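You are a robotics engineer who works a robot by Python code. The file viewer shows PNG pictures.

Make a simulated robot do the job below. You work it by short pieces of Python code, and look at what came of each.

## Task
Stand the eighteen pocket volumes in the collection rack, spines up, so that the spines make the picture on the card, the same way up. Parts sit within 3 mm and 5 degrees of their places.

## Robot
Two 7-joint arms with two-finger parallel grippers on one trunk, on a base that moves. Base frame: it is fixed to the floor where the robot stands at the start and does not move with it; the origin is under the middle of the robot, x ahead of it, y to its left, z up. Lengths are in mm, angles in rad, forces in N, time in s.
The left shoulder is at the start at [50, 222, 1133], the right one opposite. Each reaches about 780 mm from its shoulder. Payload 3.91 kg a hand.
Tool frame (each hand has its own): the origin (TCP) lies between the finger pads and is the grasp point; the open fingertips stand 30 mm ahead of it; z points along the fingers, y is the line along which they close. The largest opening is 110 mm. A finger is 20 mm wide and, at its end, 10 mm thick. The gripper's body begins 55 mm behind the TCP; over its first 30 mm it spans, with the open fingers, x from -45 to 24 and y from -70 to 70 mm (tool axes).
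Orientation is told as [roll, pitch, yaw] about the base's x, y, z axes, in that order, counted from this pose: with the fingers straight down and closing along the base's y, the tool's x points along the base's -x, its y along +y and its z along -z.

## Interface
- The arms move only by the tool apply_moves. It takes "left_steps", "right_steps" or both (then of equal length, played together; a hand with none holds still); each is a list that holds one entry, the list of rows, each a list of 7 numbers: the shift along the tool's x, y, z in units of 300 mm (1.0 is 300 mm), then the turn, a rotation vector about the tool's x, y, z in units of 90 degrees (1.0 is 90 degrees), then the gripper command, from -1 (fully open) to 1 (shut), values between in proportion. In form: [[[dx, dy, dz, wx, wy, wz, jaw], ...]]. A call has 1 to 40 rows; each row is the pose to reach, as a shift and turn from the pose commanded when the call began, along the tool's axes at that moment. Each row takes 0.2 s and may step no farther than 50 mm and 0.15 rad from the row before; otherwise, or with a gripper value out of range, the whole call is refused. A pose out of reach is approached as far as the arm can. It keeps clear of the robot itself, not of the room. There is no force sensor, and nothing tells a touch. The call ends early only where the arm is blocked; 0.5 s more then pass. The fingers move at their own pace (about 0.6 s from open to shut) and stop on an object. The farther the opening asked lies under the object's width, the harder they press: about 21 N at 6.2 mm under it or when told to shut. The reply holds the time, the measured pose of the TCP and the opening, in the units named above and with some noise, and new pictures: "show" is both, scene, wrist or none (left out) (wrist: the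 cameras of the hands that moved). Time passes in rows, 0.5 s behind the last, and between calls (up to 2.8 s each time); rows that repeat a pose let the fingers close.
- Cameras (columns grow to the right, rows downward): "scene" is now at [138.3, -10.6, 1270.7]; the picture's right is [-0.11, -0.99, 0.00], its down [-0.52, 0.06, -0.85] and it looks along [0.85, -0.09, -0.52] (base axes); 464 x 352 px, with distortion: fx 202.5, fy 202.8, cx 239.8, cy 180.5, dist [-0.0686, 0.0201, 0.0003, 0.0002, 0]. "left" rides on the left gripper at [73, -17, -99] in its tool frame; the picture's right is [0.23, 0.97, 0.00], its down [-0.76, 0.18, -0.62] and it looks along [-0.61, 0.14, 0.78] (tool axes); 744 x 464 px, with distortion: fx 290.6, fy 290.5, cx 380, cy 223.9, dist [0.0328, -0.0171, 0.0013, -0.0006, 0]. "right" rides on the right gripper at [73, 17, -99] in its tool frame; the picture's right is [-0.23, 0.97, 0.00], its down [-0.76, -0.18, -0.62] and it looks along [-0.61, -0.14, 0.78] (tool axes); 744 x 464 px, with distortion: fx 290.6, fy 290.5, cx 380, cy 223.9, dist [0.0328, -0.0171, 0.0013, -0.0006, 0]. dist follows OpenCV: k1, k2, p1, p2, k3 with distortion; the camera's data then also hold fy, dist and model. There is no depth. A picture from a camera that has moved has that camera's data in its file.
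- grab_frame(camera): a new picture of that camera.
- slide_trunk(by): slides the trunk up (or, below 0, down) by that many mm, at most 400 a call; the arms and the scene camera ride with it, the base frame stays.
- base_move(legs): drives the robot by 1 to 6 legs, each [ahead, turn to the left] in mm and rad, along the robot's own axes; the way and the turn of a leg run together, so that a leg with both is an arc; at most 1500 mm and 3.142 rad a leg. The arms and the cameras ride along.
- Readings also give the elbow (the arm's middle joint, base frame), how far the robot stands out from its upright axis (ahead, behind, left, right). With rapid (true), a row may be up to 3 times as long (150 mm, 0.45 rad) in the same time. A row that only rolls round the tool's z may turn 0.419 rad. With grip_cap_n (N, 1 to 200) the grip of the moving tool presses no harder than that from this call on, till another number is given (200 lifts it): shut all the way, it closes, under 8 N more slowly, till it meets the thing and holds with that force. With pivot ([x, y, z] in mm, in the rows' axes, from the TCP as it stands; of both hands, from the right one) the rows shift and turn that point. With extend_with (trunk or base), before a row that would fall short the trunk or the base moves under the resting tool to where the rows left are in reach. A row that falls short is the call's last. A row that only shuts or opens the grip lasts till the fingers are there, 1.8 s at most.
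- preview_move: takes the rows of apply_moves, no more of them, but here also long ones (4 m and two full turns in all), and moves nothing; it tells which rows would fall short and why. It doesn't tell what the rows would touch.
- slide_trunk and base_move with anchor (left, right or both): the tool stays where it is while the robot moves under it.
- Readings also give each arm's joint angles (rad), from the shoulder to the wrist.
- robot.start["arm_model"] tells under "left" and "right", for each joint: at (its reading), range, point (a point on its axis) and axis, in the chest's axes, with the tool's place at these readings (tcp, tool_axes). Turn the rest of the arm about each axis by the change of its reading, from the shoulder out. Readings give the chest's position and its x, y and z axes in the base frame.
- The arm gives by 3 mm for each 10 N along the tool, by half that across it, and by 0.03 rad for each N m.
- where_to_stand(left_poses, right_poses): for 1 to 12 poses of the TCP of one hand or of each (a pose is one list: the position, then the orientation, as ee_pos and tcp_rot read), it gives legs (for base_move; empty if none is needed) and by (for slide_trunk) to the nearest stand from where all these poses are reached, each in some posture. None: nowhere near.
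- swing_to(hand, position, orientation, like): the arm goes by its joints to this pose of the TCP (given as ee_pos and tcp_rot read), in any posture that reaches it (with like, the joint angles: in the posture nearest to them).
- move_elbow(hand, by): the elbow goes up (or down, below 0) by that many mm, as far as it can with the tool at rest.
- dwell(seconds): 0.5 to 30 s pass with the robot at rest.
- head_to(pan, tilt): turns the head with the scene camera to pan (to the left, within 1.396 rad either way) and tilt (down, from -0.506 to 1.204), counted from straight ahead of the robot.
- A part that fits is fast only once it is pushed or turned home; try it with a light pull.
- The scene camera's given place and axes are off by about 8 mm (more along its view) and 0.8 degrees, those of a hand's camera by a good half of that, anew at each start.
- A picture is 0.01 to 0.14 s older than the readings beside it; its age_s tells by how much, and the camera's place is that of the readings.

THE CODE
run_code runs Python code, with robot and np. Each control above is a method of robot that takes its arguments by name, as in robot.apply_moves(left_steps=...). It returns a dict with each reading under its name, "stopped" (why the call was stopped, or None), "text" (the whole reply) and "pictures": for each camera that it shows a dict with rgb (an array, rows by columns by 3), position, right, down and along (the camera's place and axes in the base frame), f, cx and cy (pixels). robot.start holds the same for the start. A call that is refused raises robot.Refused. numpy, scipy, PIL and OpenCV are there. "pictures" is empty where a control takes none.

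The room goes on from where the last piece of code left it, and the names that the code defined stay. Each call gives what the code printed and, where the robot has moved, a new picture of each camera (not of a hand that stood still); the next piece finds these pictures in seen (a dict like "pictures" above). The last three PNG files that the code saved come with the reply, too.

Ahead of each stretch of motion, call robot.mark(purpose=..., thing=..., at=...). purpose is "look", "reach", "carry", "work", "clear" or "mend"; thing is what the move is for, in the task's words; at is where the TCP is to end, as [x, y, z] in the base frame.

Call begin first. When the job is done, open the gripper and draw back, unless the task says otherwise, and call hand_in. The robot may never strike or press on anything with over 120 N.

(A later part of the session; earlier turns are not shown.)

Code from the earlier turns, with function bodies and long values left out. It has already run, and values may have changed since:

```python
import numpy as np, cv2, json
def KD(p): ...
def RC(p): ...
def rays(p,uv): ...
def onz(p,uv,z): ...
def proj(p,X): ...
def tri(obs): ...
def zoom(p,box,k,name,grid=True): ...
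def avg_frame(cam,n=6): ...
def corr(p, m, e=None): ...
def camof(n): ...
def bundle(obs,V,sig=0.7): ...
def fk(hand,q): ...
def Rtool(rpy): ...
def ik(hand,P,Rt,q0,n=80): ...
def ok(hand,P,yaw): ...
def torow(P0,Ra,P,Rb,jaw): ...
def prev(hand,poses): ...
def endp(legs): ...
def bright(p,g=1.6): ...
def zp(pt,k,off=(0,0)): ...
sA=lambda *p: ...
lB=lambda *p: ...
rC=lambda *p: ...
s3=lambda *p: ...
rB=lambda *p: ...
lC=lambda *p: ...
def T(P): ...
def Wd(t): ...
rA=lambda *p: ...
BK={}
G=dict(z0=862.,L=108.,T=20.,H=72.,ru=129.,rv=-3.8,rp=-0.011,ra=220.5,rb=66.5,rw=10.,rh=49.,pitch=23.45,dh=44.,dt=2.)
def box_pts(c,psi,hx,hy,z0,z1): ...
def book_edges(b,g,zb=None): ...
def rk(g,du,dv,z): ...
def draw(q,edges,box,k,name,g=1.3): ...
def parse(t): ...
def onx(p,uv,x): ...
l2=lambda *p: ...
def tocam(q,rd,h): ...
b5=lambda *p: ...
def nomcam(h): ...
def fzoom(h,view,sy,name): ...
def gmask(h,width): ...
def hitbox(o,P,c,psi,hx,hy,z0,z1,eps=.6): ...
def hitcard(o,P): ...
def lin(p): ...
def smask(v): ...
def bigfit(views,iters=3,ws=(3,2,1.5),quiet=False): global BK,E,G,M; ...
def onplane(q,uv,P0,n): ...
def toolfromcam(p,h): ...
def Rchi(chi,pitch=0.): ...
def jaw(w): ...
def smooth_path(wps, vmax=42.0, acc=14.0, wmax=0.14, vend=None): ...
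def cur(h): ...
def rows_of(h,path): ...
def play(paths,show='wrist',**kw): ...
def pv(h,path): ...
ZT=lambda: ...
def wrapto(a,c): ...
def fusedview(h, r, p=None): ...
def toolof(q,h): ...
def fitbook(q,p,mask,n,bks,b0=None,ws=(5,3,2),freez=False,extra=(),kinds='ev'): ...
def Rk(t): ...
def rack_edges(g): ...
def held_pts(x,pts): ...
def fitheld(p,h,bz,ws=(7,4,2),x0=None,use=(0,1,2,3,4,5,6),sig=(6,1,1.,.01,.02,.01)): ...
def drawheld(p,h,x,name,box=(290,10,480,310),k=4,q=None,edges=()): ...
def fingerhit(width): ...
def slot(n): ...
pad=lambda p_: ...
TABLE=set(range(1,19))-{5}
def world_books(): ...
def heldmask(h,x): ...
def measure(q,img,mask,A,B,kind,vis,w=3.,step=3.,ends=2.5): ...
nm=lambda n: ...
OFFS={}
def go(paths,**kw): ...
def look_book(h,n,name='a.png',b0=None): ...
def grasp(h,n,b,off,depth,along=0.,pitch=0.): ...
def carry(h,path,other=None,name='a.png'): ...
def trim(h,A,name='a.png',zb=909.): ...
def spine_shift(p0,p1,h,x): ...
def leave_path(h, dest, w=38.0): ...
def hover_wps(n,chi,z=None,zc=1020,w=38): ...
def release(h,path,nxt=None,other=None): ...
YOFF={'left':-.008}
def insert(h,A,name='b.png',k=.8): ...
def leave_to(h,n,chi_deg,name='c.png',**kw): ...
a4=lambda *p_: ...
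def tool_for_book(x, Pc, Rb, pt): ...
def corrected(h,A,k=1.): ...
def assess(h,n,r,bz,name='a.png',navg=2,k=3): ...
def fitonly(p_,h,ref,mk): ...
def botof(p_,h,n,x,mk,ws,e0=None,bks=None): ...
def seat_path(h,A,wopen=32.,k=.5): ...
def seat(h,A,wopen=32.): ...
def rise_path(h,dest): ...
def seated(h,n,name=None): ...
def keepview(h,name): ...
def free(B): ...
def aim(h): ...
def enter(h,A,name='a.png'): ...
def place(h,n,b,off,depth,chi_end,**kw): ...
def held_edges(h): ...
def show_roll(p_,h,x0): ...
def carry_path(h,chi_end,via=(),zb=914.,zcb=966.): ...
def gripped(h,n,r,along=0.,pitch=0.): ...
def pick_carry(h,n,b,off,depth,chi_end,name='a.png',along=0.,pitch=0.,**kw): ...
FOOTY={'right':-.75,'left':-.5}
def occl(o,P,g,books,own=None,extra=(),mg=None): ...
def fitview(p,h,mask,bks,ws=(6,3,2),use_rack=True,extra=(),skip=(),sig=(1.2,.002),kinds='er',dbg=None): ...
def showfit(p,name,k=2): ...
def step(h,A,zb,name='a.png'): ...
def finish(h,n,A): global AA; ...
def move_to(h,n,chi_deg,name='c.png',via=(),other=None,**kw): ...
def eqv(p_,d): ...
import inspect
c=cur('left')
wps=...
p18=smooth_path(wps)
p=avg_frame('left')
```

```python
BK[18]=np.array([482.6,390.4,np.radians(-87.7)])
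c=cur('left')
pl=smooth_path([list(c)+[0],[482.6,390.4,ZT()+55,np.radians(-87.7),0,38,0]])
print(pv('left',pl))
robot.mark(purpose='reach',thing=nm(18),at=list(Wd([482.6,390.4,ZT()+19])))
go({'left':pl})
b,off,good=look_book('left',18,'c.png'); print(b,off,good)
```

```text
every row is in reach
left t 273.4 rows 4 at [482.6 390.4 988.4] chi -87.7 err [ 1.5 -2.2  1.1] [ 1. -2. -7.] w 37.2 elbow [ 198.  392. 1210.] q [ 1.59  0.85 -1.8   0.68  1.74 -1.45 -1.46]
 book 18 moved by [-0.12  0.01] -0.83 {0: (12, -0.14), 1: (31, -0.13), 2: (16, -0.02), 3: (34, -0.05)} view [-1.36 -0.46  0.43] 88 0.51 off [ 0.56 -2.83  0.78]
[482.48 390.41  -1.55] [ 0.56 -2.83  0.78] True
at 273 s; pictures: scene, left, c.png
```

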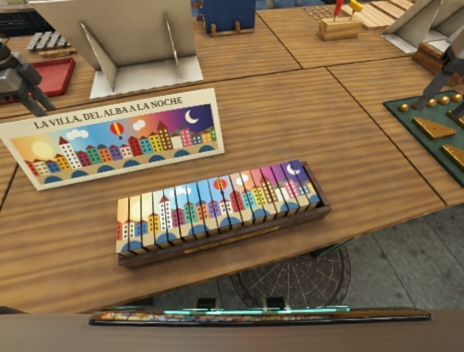

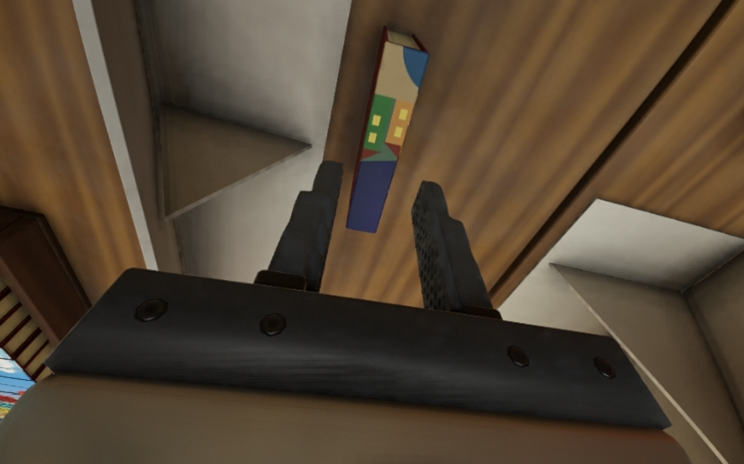

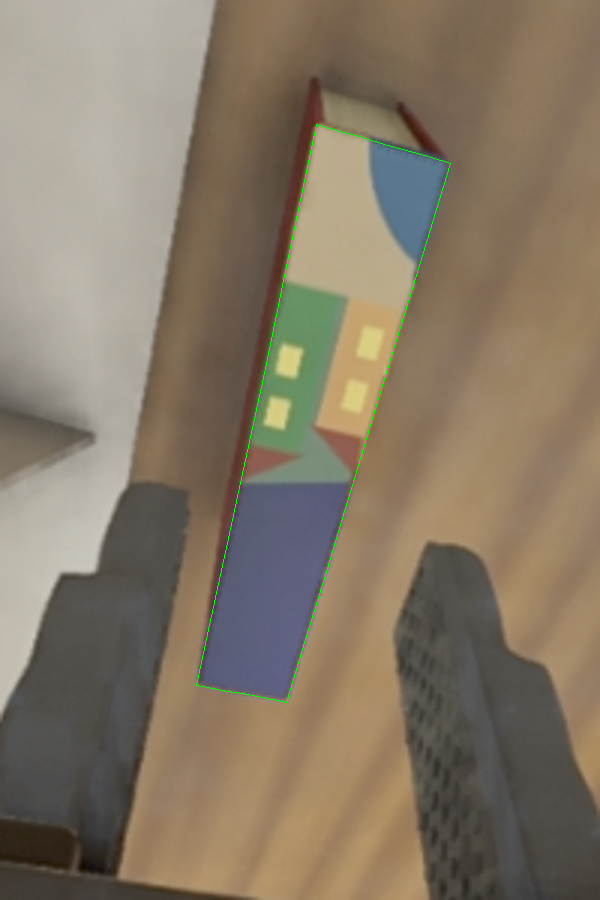

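```python
import dis
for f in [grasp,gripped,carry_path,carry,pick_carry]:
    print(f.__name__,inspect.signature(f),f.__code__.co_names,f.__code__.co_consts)
dis.dis(pick_carry)
dis.dis(carry)
dis.dis(carry_path)
```

```text
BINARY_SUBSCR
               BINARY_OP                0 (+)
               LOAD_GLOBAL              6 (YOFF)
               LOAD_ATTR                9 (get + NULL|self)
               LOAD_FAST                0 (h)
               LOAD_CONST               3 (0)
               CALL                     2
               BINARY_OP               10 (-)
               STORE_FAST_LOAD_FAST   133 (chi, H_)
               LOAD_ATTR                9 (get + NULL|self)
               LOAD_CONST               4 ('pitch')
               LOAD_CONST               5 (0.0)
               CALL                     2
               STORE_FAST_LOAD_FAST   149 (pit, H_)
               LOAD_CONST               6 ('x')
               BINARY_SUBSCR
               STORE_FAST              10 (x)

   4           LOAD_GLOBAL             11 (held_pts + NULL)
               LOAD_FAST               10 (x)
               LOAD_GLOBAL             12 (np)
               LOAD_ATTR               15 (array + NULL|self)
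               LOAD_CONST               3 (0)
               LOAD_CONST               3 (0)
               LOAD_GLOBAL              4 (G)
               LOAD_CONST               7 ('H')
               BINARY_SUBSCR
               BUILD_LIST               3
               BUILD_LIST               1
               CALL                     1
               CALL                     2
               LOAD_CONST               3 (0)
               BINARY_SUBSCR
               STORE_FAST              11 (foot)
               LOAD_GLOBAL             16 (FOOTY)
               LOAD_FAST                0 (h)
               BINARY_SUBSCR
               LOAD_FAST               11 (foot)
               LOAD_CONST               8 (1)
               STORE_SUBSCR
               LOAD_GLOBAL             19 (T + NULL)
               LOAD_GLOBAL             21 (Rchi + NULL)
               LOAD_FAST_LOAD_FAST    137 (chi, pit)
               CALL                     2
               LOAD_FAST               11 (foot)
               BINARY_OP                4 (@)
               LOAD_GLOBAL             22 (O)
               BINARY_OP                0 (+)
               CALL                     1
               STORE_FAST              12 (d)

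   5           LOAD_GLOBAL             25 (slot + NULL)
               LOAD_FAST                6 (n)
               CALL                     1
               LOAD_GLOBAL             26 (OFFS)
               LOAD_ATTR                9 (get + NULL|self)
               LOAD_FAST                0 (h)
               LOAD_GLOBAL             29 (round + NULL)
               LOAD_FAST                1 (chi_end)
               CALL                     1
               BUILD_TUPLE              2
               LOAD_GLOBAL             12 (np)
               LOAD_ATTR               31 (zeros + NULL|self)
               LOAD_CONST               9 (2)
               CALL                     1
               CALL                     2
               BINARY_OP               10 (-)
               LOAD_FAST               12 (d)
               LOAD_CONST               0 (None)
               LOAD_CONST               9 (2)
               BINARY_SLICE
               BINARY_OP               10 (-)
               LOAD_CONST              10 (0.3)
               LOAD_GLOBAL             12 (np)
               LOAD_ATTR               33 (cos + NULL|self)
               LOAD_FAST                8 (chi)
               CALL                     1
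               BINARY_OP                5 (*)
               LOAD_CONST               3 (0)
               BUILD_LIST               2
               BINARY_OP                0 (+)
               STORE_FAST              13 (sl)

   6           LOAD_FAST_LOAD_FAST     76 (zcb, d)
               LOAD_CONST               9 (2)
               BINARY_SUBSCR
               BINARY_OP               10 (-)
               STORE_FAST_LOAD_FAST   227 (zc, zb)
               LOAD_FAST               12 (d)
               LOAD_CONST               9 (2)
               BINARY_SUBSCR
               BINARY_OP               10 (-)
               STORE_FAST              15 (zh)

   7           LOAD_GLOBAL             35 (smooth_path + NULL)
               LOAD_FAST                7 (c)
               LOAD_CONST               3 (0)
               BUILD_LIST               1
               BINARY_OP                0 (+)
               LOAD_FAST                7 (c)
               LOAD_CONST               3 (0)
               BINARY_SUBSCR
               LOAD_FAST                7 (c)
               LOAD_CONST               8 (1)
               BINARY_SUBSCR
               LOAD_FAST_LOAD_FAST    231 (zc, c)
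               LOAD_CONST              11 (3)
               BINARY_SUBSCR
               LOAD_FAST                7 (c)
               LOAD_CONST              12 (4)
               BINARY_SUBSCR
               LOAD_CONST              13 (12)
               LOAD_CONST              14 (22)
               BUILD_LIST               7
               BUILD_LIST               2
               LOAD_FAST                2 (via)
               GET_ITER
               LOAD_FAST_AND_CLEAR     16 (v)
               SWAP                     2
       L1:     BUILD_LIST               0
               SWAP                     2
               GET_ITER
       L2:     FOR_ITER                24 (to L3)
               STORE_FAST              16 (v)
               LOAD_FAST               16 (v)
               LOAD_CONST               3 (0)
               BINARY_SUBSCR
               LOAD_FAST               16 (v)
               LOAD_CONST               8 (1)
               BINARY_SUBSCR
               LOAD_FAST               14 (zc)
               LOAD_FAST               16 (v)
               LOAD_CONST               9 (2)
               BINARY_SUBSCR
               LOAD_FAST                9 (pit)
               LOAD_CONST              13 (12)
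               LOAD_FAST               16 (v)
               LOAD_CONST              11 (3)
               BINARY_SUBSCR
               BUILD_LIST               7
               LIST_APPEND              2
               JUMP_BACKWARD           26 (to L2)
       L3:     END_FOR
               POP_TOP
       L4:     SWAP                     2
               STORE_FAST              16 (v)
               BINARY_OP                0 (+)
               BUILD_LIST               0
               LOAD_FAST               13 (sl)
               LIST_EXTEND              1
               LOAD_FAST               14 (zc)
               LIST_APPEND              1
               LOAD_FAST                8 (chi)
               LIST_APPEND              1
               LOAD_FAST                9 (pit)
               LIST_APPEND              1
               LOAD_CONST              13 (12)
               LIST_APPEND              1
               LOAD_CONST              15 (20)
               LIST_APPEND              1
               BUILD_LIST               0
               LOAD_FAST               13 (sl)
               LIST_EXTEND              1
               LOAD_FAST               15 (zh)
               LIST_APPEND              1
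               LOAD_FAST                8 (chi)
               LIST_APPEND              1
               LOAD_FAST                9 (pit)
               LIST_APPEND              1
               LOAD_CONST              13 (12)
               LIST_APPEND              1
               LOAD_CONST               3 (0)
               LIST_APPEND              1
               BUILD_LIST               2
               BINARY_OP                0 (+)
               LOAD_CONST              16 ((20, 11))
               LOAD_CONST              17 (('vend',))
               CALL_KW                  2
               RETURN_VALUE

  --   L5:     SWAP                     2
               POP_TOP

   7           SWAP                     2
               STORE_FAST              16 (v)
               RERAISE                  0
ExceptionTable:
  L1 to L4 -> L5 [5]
at 273 s; pictures: none, as the robot has not moved
```

```python
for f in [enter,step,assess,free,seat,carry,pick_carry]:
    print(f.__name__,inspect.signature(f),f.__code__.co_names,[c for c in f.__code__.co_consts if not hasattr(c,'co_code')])
print(OFFS,FOOTY,YOFF,G)
carry_path0=carry_path if 'carry_path0' not in globals() else carry_path0
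def carry_over_card(h,chi_end,via=(),zb=947.,zcb=972.):
    end=list(carry_path0(h,chi_end,(),zb,zcb)[-1]); c=list(cur(h)); dz=end[2]-zb
    return smooth_path([c+[0],[c[0],c[1],1042+dz,c[3],0,12,35],[325,128,1042+dz,np.radians(-48),0,12,50],[end[0],end[1],zcb+dz,end[3],0,12,20],end[:5]+[12,0]],vend=(20,11))
# dry preview from here with nominal numbers
dz=93.
pp=smooth_path([list(cur('left'))+[0],[482.5,390.4,1042+dz,b[2],0,38,35],[325,128,1042+dz,np.radians(-48),0,38,50],[128,-201,972+dz,0,0,38,20],[128,-201,947+dz,0,0,38,0]])
print(len(pp),pv('left',pp)); print(np.round(np.array(pp),2))
```

```text
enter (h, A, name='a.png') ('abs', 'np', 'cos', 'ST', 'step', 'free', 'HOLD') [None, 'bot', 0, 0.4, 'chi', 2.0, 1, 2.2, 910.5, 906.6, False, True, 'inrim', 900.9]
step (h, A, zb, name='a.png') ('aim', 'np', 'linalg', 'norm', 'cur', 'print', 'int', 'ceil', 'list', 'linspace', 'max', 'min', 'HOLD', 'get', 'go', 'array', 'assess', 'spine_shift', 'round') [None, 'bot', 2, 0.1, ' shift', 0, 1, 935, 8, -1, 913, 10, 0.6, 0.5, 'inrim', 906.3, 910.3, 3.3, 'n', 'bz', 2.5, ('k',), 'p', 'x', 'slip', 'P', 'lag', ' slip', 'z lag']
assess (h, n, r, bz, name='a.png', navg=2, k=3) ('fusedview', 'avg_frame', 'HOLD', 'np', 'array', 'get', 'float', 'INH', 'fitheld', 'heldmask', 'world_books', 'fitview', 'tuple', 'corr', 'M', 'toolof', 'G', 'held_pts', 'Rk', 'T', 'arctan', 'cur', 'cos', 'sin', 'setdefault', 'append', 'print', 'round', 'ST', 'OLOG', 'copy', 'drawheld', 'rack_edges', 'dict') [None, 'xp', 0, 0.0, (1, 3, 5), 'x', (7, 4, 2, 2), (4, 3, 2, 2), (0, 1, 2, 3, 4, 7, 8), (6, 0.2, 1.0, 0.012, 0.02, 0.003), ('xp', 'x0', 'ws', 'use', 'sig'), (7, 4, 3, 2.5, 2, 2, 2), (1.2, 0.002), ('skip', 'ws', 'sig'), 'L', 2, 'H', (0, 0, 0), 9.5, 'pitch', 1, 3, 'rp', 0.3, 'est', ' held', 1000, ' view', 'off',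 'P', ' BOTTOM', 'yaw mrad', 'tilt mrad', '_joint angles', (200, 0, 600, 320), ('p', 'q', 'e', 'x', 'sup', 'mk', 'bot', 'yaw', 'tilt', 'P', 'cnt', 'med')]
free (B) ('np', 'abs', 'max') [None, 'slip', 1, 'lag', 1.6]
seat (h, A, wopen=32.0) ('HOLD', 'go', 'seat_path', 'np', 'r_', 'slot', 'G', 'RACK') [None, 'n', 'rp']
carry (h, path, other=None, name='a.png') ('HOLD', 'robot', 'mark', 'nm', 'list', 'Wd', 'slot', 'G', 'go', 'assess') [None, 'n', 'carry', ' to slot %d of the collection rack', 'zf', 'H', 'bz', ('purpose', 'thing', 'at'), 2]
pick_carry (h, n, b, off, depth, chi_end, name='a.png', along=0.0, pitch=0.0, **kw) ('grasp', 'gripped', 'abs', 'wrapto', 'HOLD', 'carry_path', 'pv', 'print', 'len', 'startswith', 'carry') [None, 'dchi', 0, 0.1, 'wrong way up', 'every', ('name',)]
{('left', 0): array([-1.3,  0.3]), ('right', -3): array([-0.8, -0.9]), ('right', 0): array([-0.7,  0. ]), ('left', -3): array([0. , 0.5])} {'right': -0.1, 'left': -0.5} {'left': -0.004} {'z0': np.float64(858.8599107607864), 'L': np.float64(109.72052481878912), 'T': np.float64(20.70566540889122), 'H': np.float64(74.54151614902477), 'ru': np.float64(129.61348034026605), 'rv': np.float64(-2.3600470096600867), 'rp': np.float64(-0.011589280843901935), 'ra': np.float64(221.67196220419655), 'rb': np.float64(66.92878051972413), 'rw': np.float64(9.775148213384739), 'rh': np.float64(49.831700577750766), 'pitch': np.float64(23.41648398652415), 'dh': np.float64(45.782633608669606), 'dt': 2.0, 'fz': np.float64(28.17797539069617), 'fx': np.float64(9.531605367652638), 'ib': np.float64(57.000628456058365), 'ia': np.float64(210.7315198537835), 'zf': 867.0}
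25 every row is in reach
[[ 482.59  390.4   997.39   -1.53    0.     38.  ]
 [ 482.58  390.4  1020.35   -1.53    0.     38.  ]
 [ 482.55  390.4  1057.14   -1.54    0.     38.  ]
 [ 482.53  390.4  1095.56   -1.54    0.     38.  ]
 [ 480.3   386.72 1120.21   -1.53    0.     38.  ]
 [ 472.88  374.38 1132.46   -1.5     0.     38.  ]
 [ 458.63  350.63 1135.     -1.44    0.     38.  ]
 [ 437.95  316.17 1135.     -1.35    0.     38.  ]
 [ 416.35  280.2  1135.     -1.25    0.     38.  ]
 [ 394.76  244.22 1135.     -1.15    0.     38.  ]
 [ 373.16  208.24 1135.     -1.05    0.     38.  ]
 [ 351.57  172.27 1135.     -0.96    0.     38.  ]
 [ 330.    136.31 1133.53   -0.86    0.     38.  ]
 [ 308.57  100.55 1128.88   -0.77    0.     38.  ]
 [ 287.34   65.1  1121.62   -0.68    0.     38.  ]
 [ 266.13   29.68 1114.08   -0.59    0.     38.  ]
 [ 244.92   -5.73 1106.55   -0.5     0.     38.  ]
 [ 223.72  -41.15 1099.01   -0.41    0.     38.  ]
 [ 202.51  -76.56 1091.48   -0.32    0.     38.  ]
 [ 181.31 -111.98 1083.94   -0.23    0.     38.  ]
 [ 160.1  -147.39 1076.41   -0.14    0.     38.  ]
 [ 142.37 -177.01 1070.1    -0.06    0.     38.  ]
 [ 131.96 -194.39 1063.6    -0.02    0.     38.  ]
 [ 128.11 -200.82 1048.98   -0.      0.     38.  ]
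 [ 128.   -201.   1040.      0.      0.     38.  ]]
at 273 s; pictures: scene
```

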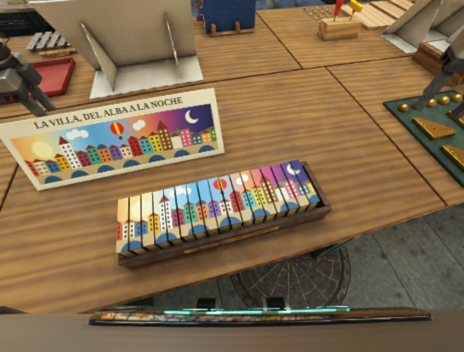

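```python
OFFS[('left',0)]=np.array([-0.5,-1.3])
carry_path=carry_over_card
try:
    A=pick_carry('left',18,b,off,11,0.,zb=947.,zcb=972.)
finally:
    carry_path=carry_path0
print(A['bot'],A['yaw'],A['tilt'])
```

```text
left t 275.0 rows 6 at [481.9 393.2 951.6] chi -88.5 err [ 2.1 -1.5  0.8] [ 1. -1.  0.] w 20.3 elbow [ 197.  387. 1192.] q [ 1.5   0.84 -1.77  0.64  1.75 -1.38 -1.49]
 gripped [-0.22  0.1  18.49] [6. 0. 5.] expected [ 0.   -0.05 19.  ] {0: (17, 0.0), 1: (8, 0.1), 2: (16, 0.1), 3: (30, 0.2), 4: (12, 0.1), 7: (14, -0.1), 8: (9, 0.1)}
27 every row is in reach
left t 280.8 rows 27 at [ 127.9 -199.6 1040. ] chi -0.4 err [ 0.6 -1.3  0.2] [ 5.  2. -6.] w 20.3 elbow [ 177.   77. 1291.] q [ 1.86 -0.27 -1.81  1.35  1.93 -1.34  1.8 ]
 held [ 0.15  0.03 18.24] [ 8. -4.  4.] {0: (17, 0.1), 1: (8, 0.0), 2: (16, -0.2), 3: (29, 0.3), 4: (12, 0.1), 7: (14, 0.2), 8: (8, -0.1)}
 view 82 0.13 off [-0.8  -1.48 -0.44]
 BOTTOM [ -0.25   0.23 946.81] yaw mrad -4.4 tilt mrad [-2.  3.]
[ -0.25   0.23 946.81] -0.004443406445668793 [-0.  0.]
at 281 s; pictures: scene, left, a.png
```

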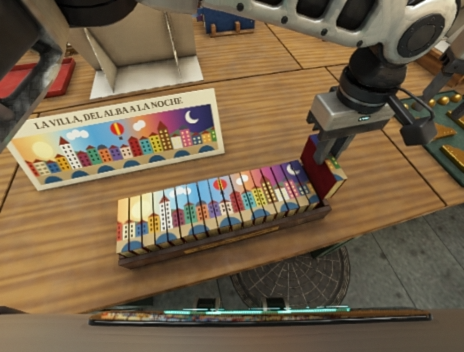

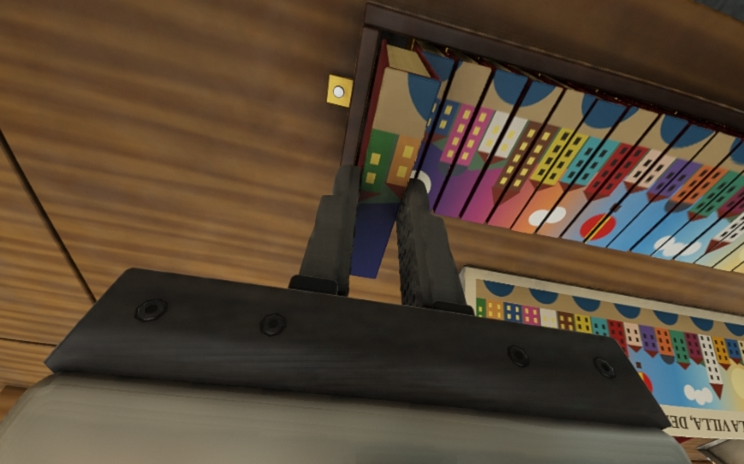

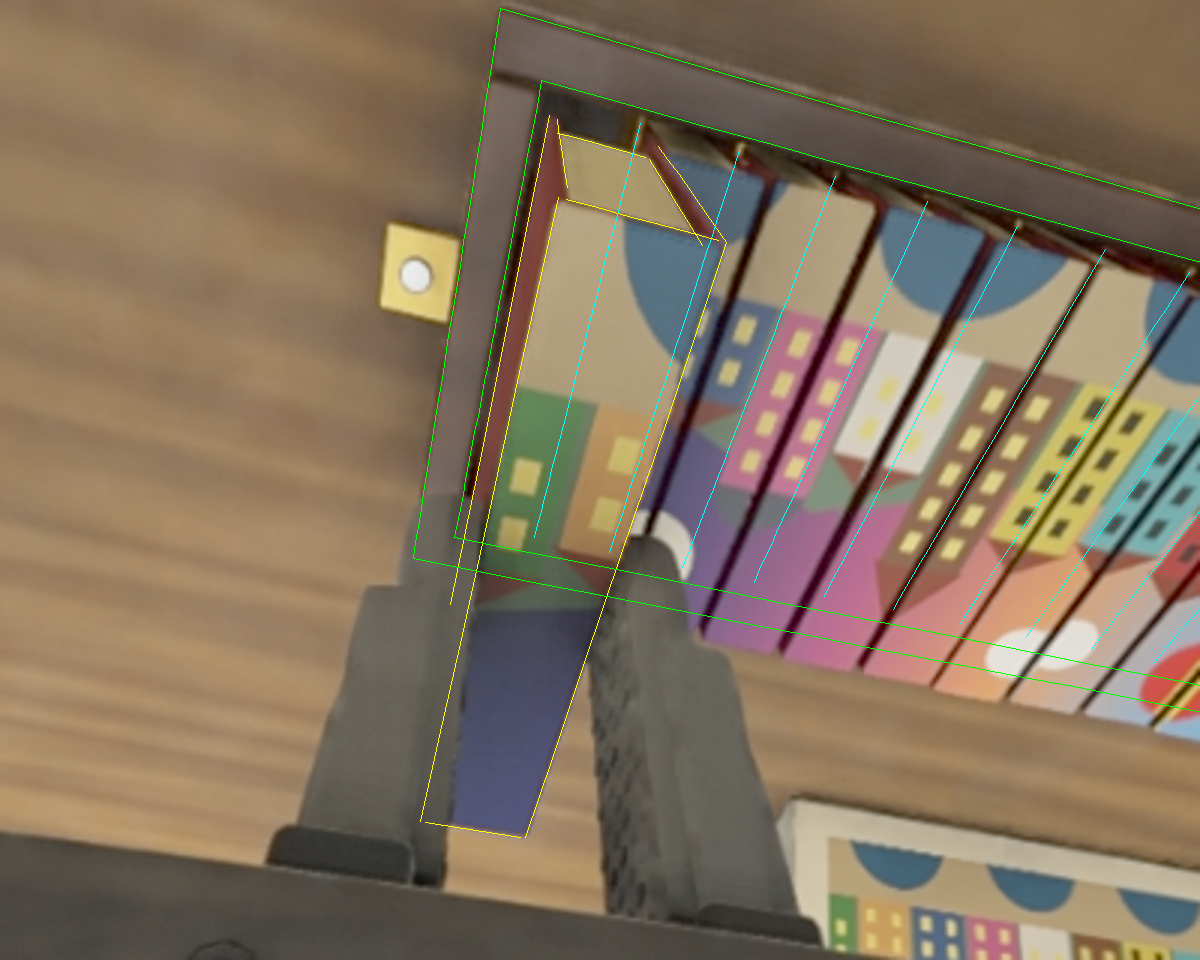

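```python
finish('left',18,A)
print(TABLE,cur('left'))
```

```text
shift [ 0.55 -0.23]
left t 282.5 rows 7 at [ 128.5 -199.8  999.8] chi -0.4 err [-1.8 -1.3 -0.4] [ 5.  2. -6.] w 20.3 elbow [ 178.   69. 1272.] q [ 1.8  -0.29 -1.89  1.34  1.89 -1.27  1.8 ]
 held [ 0.1   0.02 18.36] [ 6. -5.  4.] {0: (23, -0.3), 1: (8, -0.0), 2: (16, -0.1), 3: (30, 0.3), 4: (12, 0.1), 7: (14, 0.1), 8: (8, -0.1)}
 view 66 0.12 off [-1.41 -1.95 -0.49]
 BOTTOM [ -0.19  -0.41 906.43] yaw mrad -5.1 tilt mrad [-3.  2.]
 slip [0 0 0] z lag -0.0
 shift [0.   0.27]
left t 283.4 rows 3 at [ 128.5 -199.5  994.3] chi -0.3 err [ 0.  -1.2  1.1] [ 5.  2. -9.] w 20.3 elbow [ 177.   69. 1267.] q [ 1.78 -0.29 -1.89  1.34  1.88 -1.26  1.8 ]
 held [ 0.09 -0.   18.32] [ 7. -4.  4.] {0: (22, -0.4), 1: (8, -0.0), 2: (16, -0.1), 3: (29, 0.4), 4: (12, 0.1), 7: (14, 0.1), 8: (8, -0.1)}
 view 66 0.09 off [-1.02 -2.59  0.8 ]
 BOTTOM [  0.15  -0.88 902.24] yaw mrad -5.1 tilt mrad [-2.  3.]
 slip [0 0 0] z lag 1.3
left t 285.0 rows 5 at [ 128.5 -199.1  971.9] chi -0.3 err [-1.1 -1.3  2.2] [ 6.  3. -2.] w 28.5 elbow [ 179.   67. 1256.] q [ 1.74 -0.3  -1.93  1.33  1.84 -1.23  1.81]
 seated 18 [  0.48   0.93 940.11] 1 {0: (13, 0.07), 1: (20, -0.17), 2: (16, 0.03), 3: (39, -0.15)} 100 0.15
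set() [np.float64(128.54134683049463), np.float64(-199.10595668994034), np.float64(971.9371825481796), np.float64(-0.0046768643591115), np.float64(0.0), np.float64(28.0)]
at 285 s; pictures: scene, left, a.png, b.png
```

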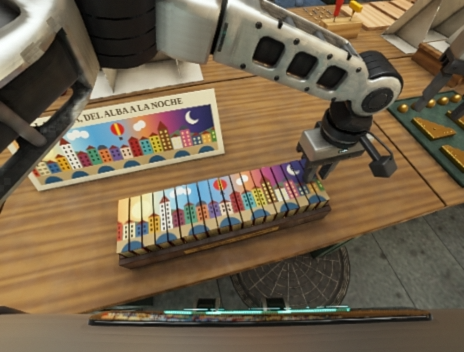

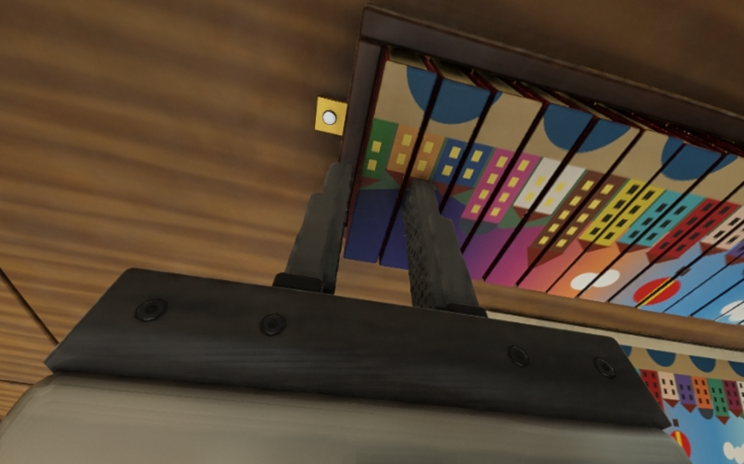

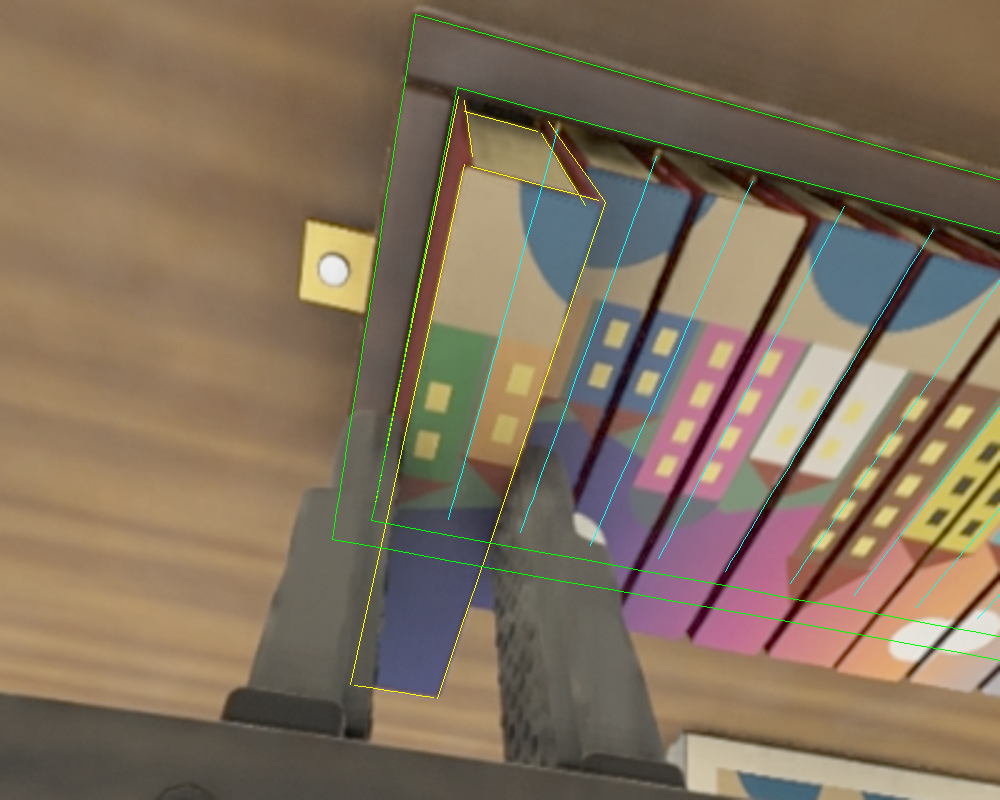

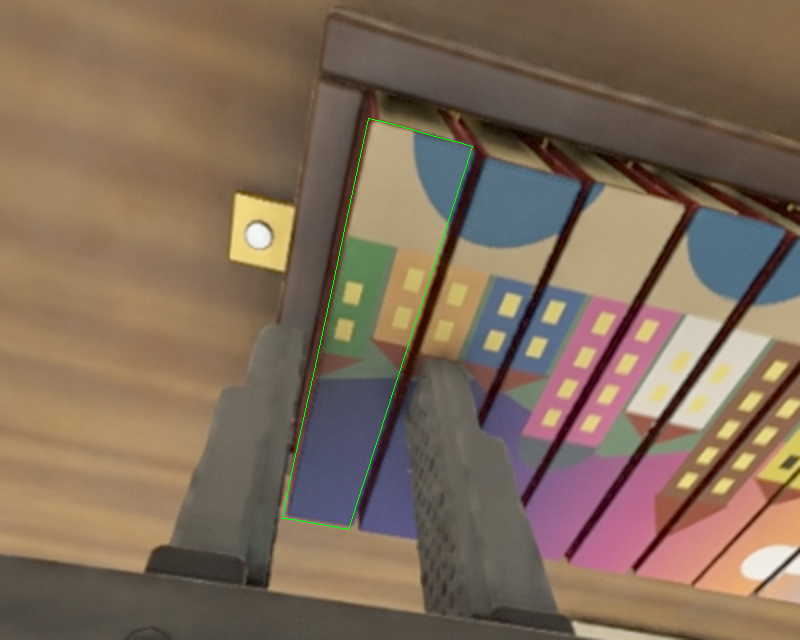

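```python
c=list(cur('left'))
pl=smooth_path([c+[0],[c[0],c[1],1015,c[3],0,28,22],[225,390,1110,0.2,0,100,0]])
t=pv('left',pl); print(len(pl),t); assert t.startswith('every')
robot.mark(purpose='clear',thing='the pocket volumes in the collection rack',at=list(Wd([225,390,1110])))
go({'left':pl})
p=avg_frame('scene',12)
zoom(p,(0,80,345,280),4,'z.png',grid=False)
```

```text
20 every row is in reach
left t 289.4 rows 20 at [ 225.  390. 1110.] chi 11.5 err [ 0.4 -1.6  0.8] [-3. -3. -7.] w 99.4 elbow [   4.  533. 1187.] q [ 2.34  1.73 -1.94  2.07  1.67 -1.97  0.84]
at 289 s; pictures: scene, left, z.png
```

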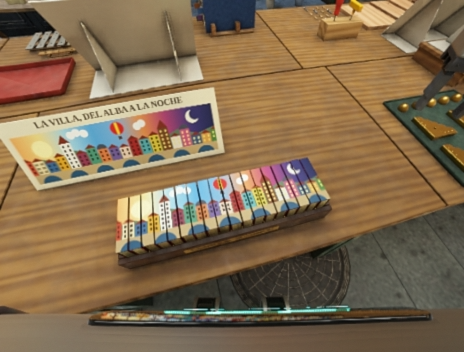

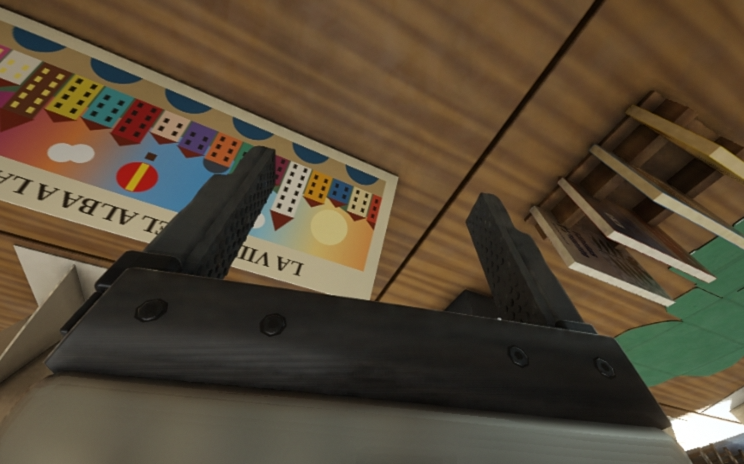

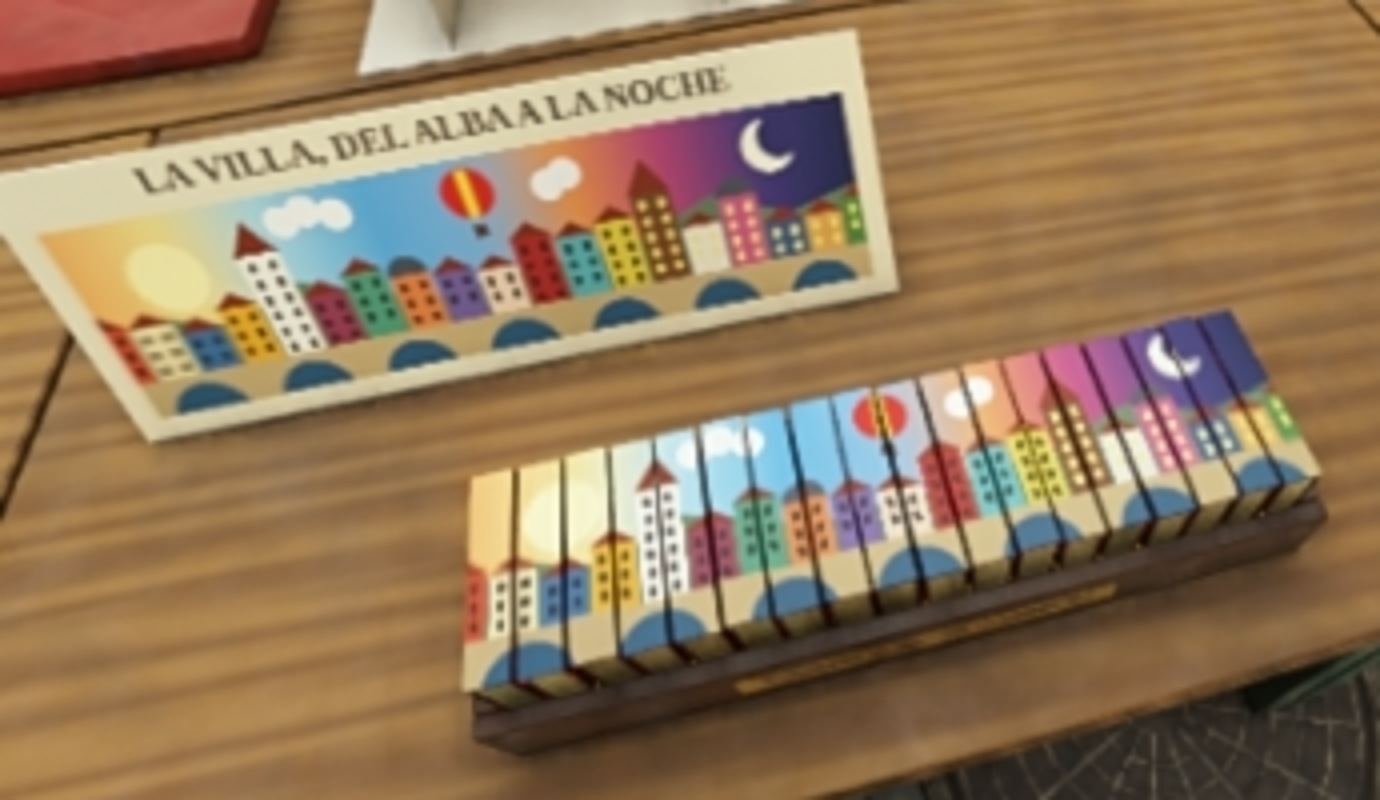

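Request:
hand_in()

```text
Handed in.
```

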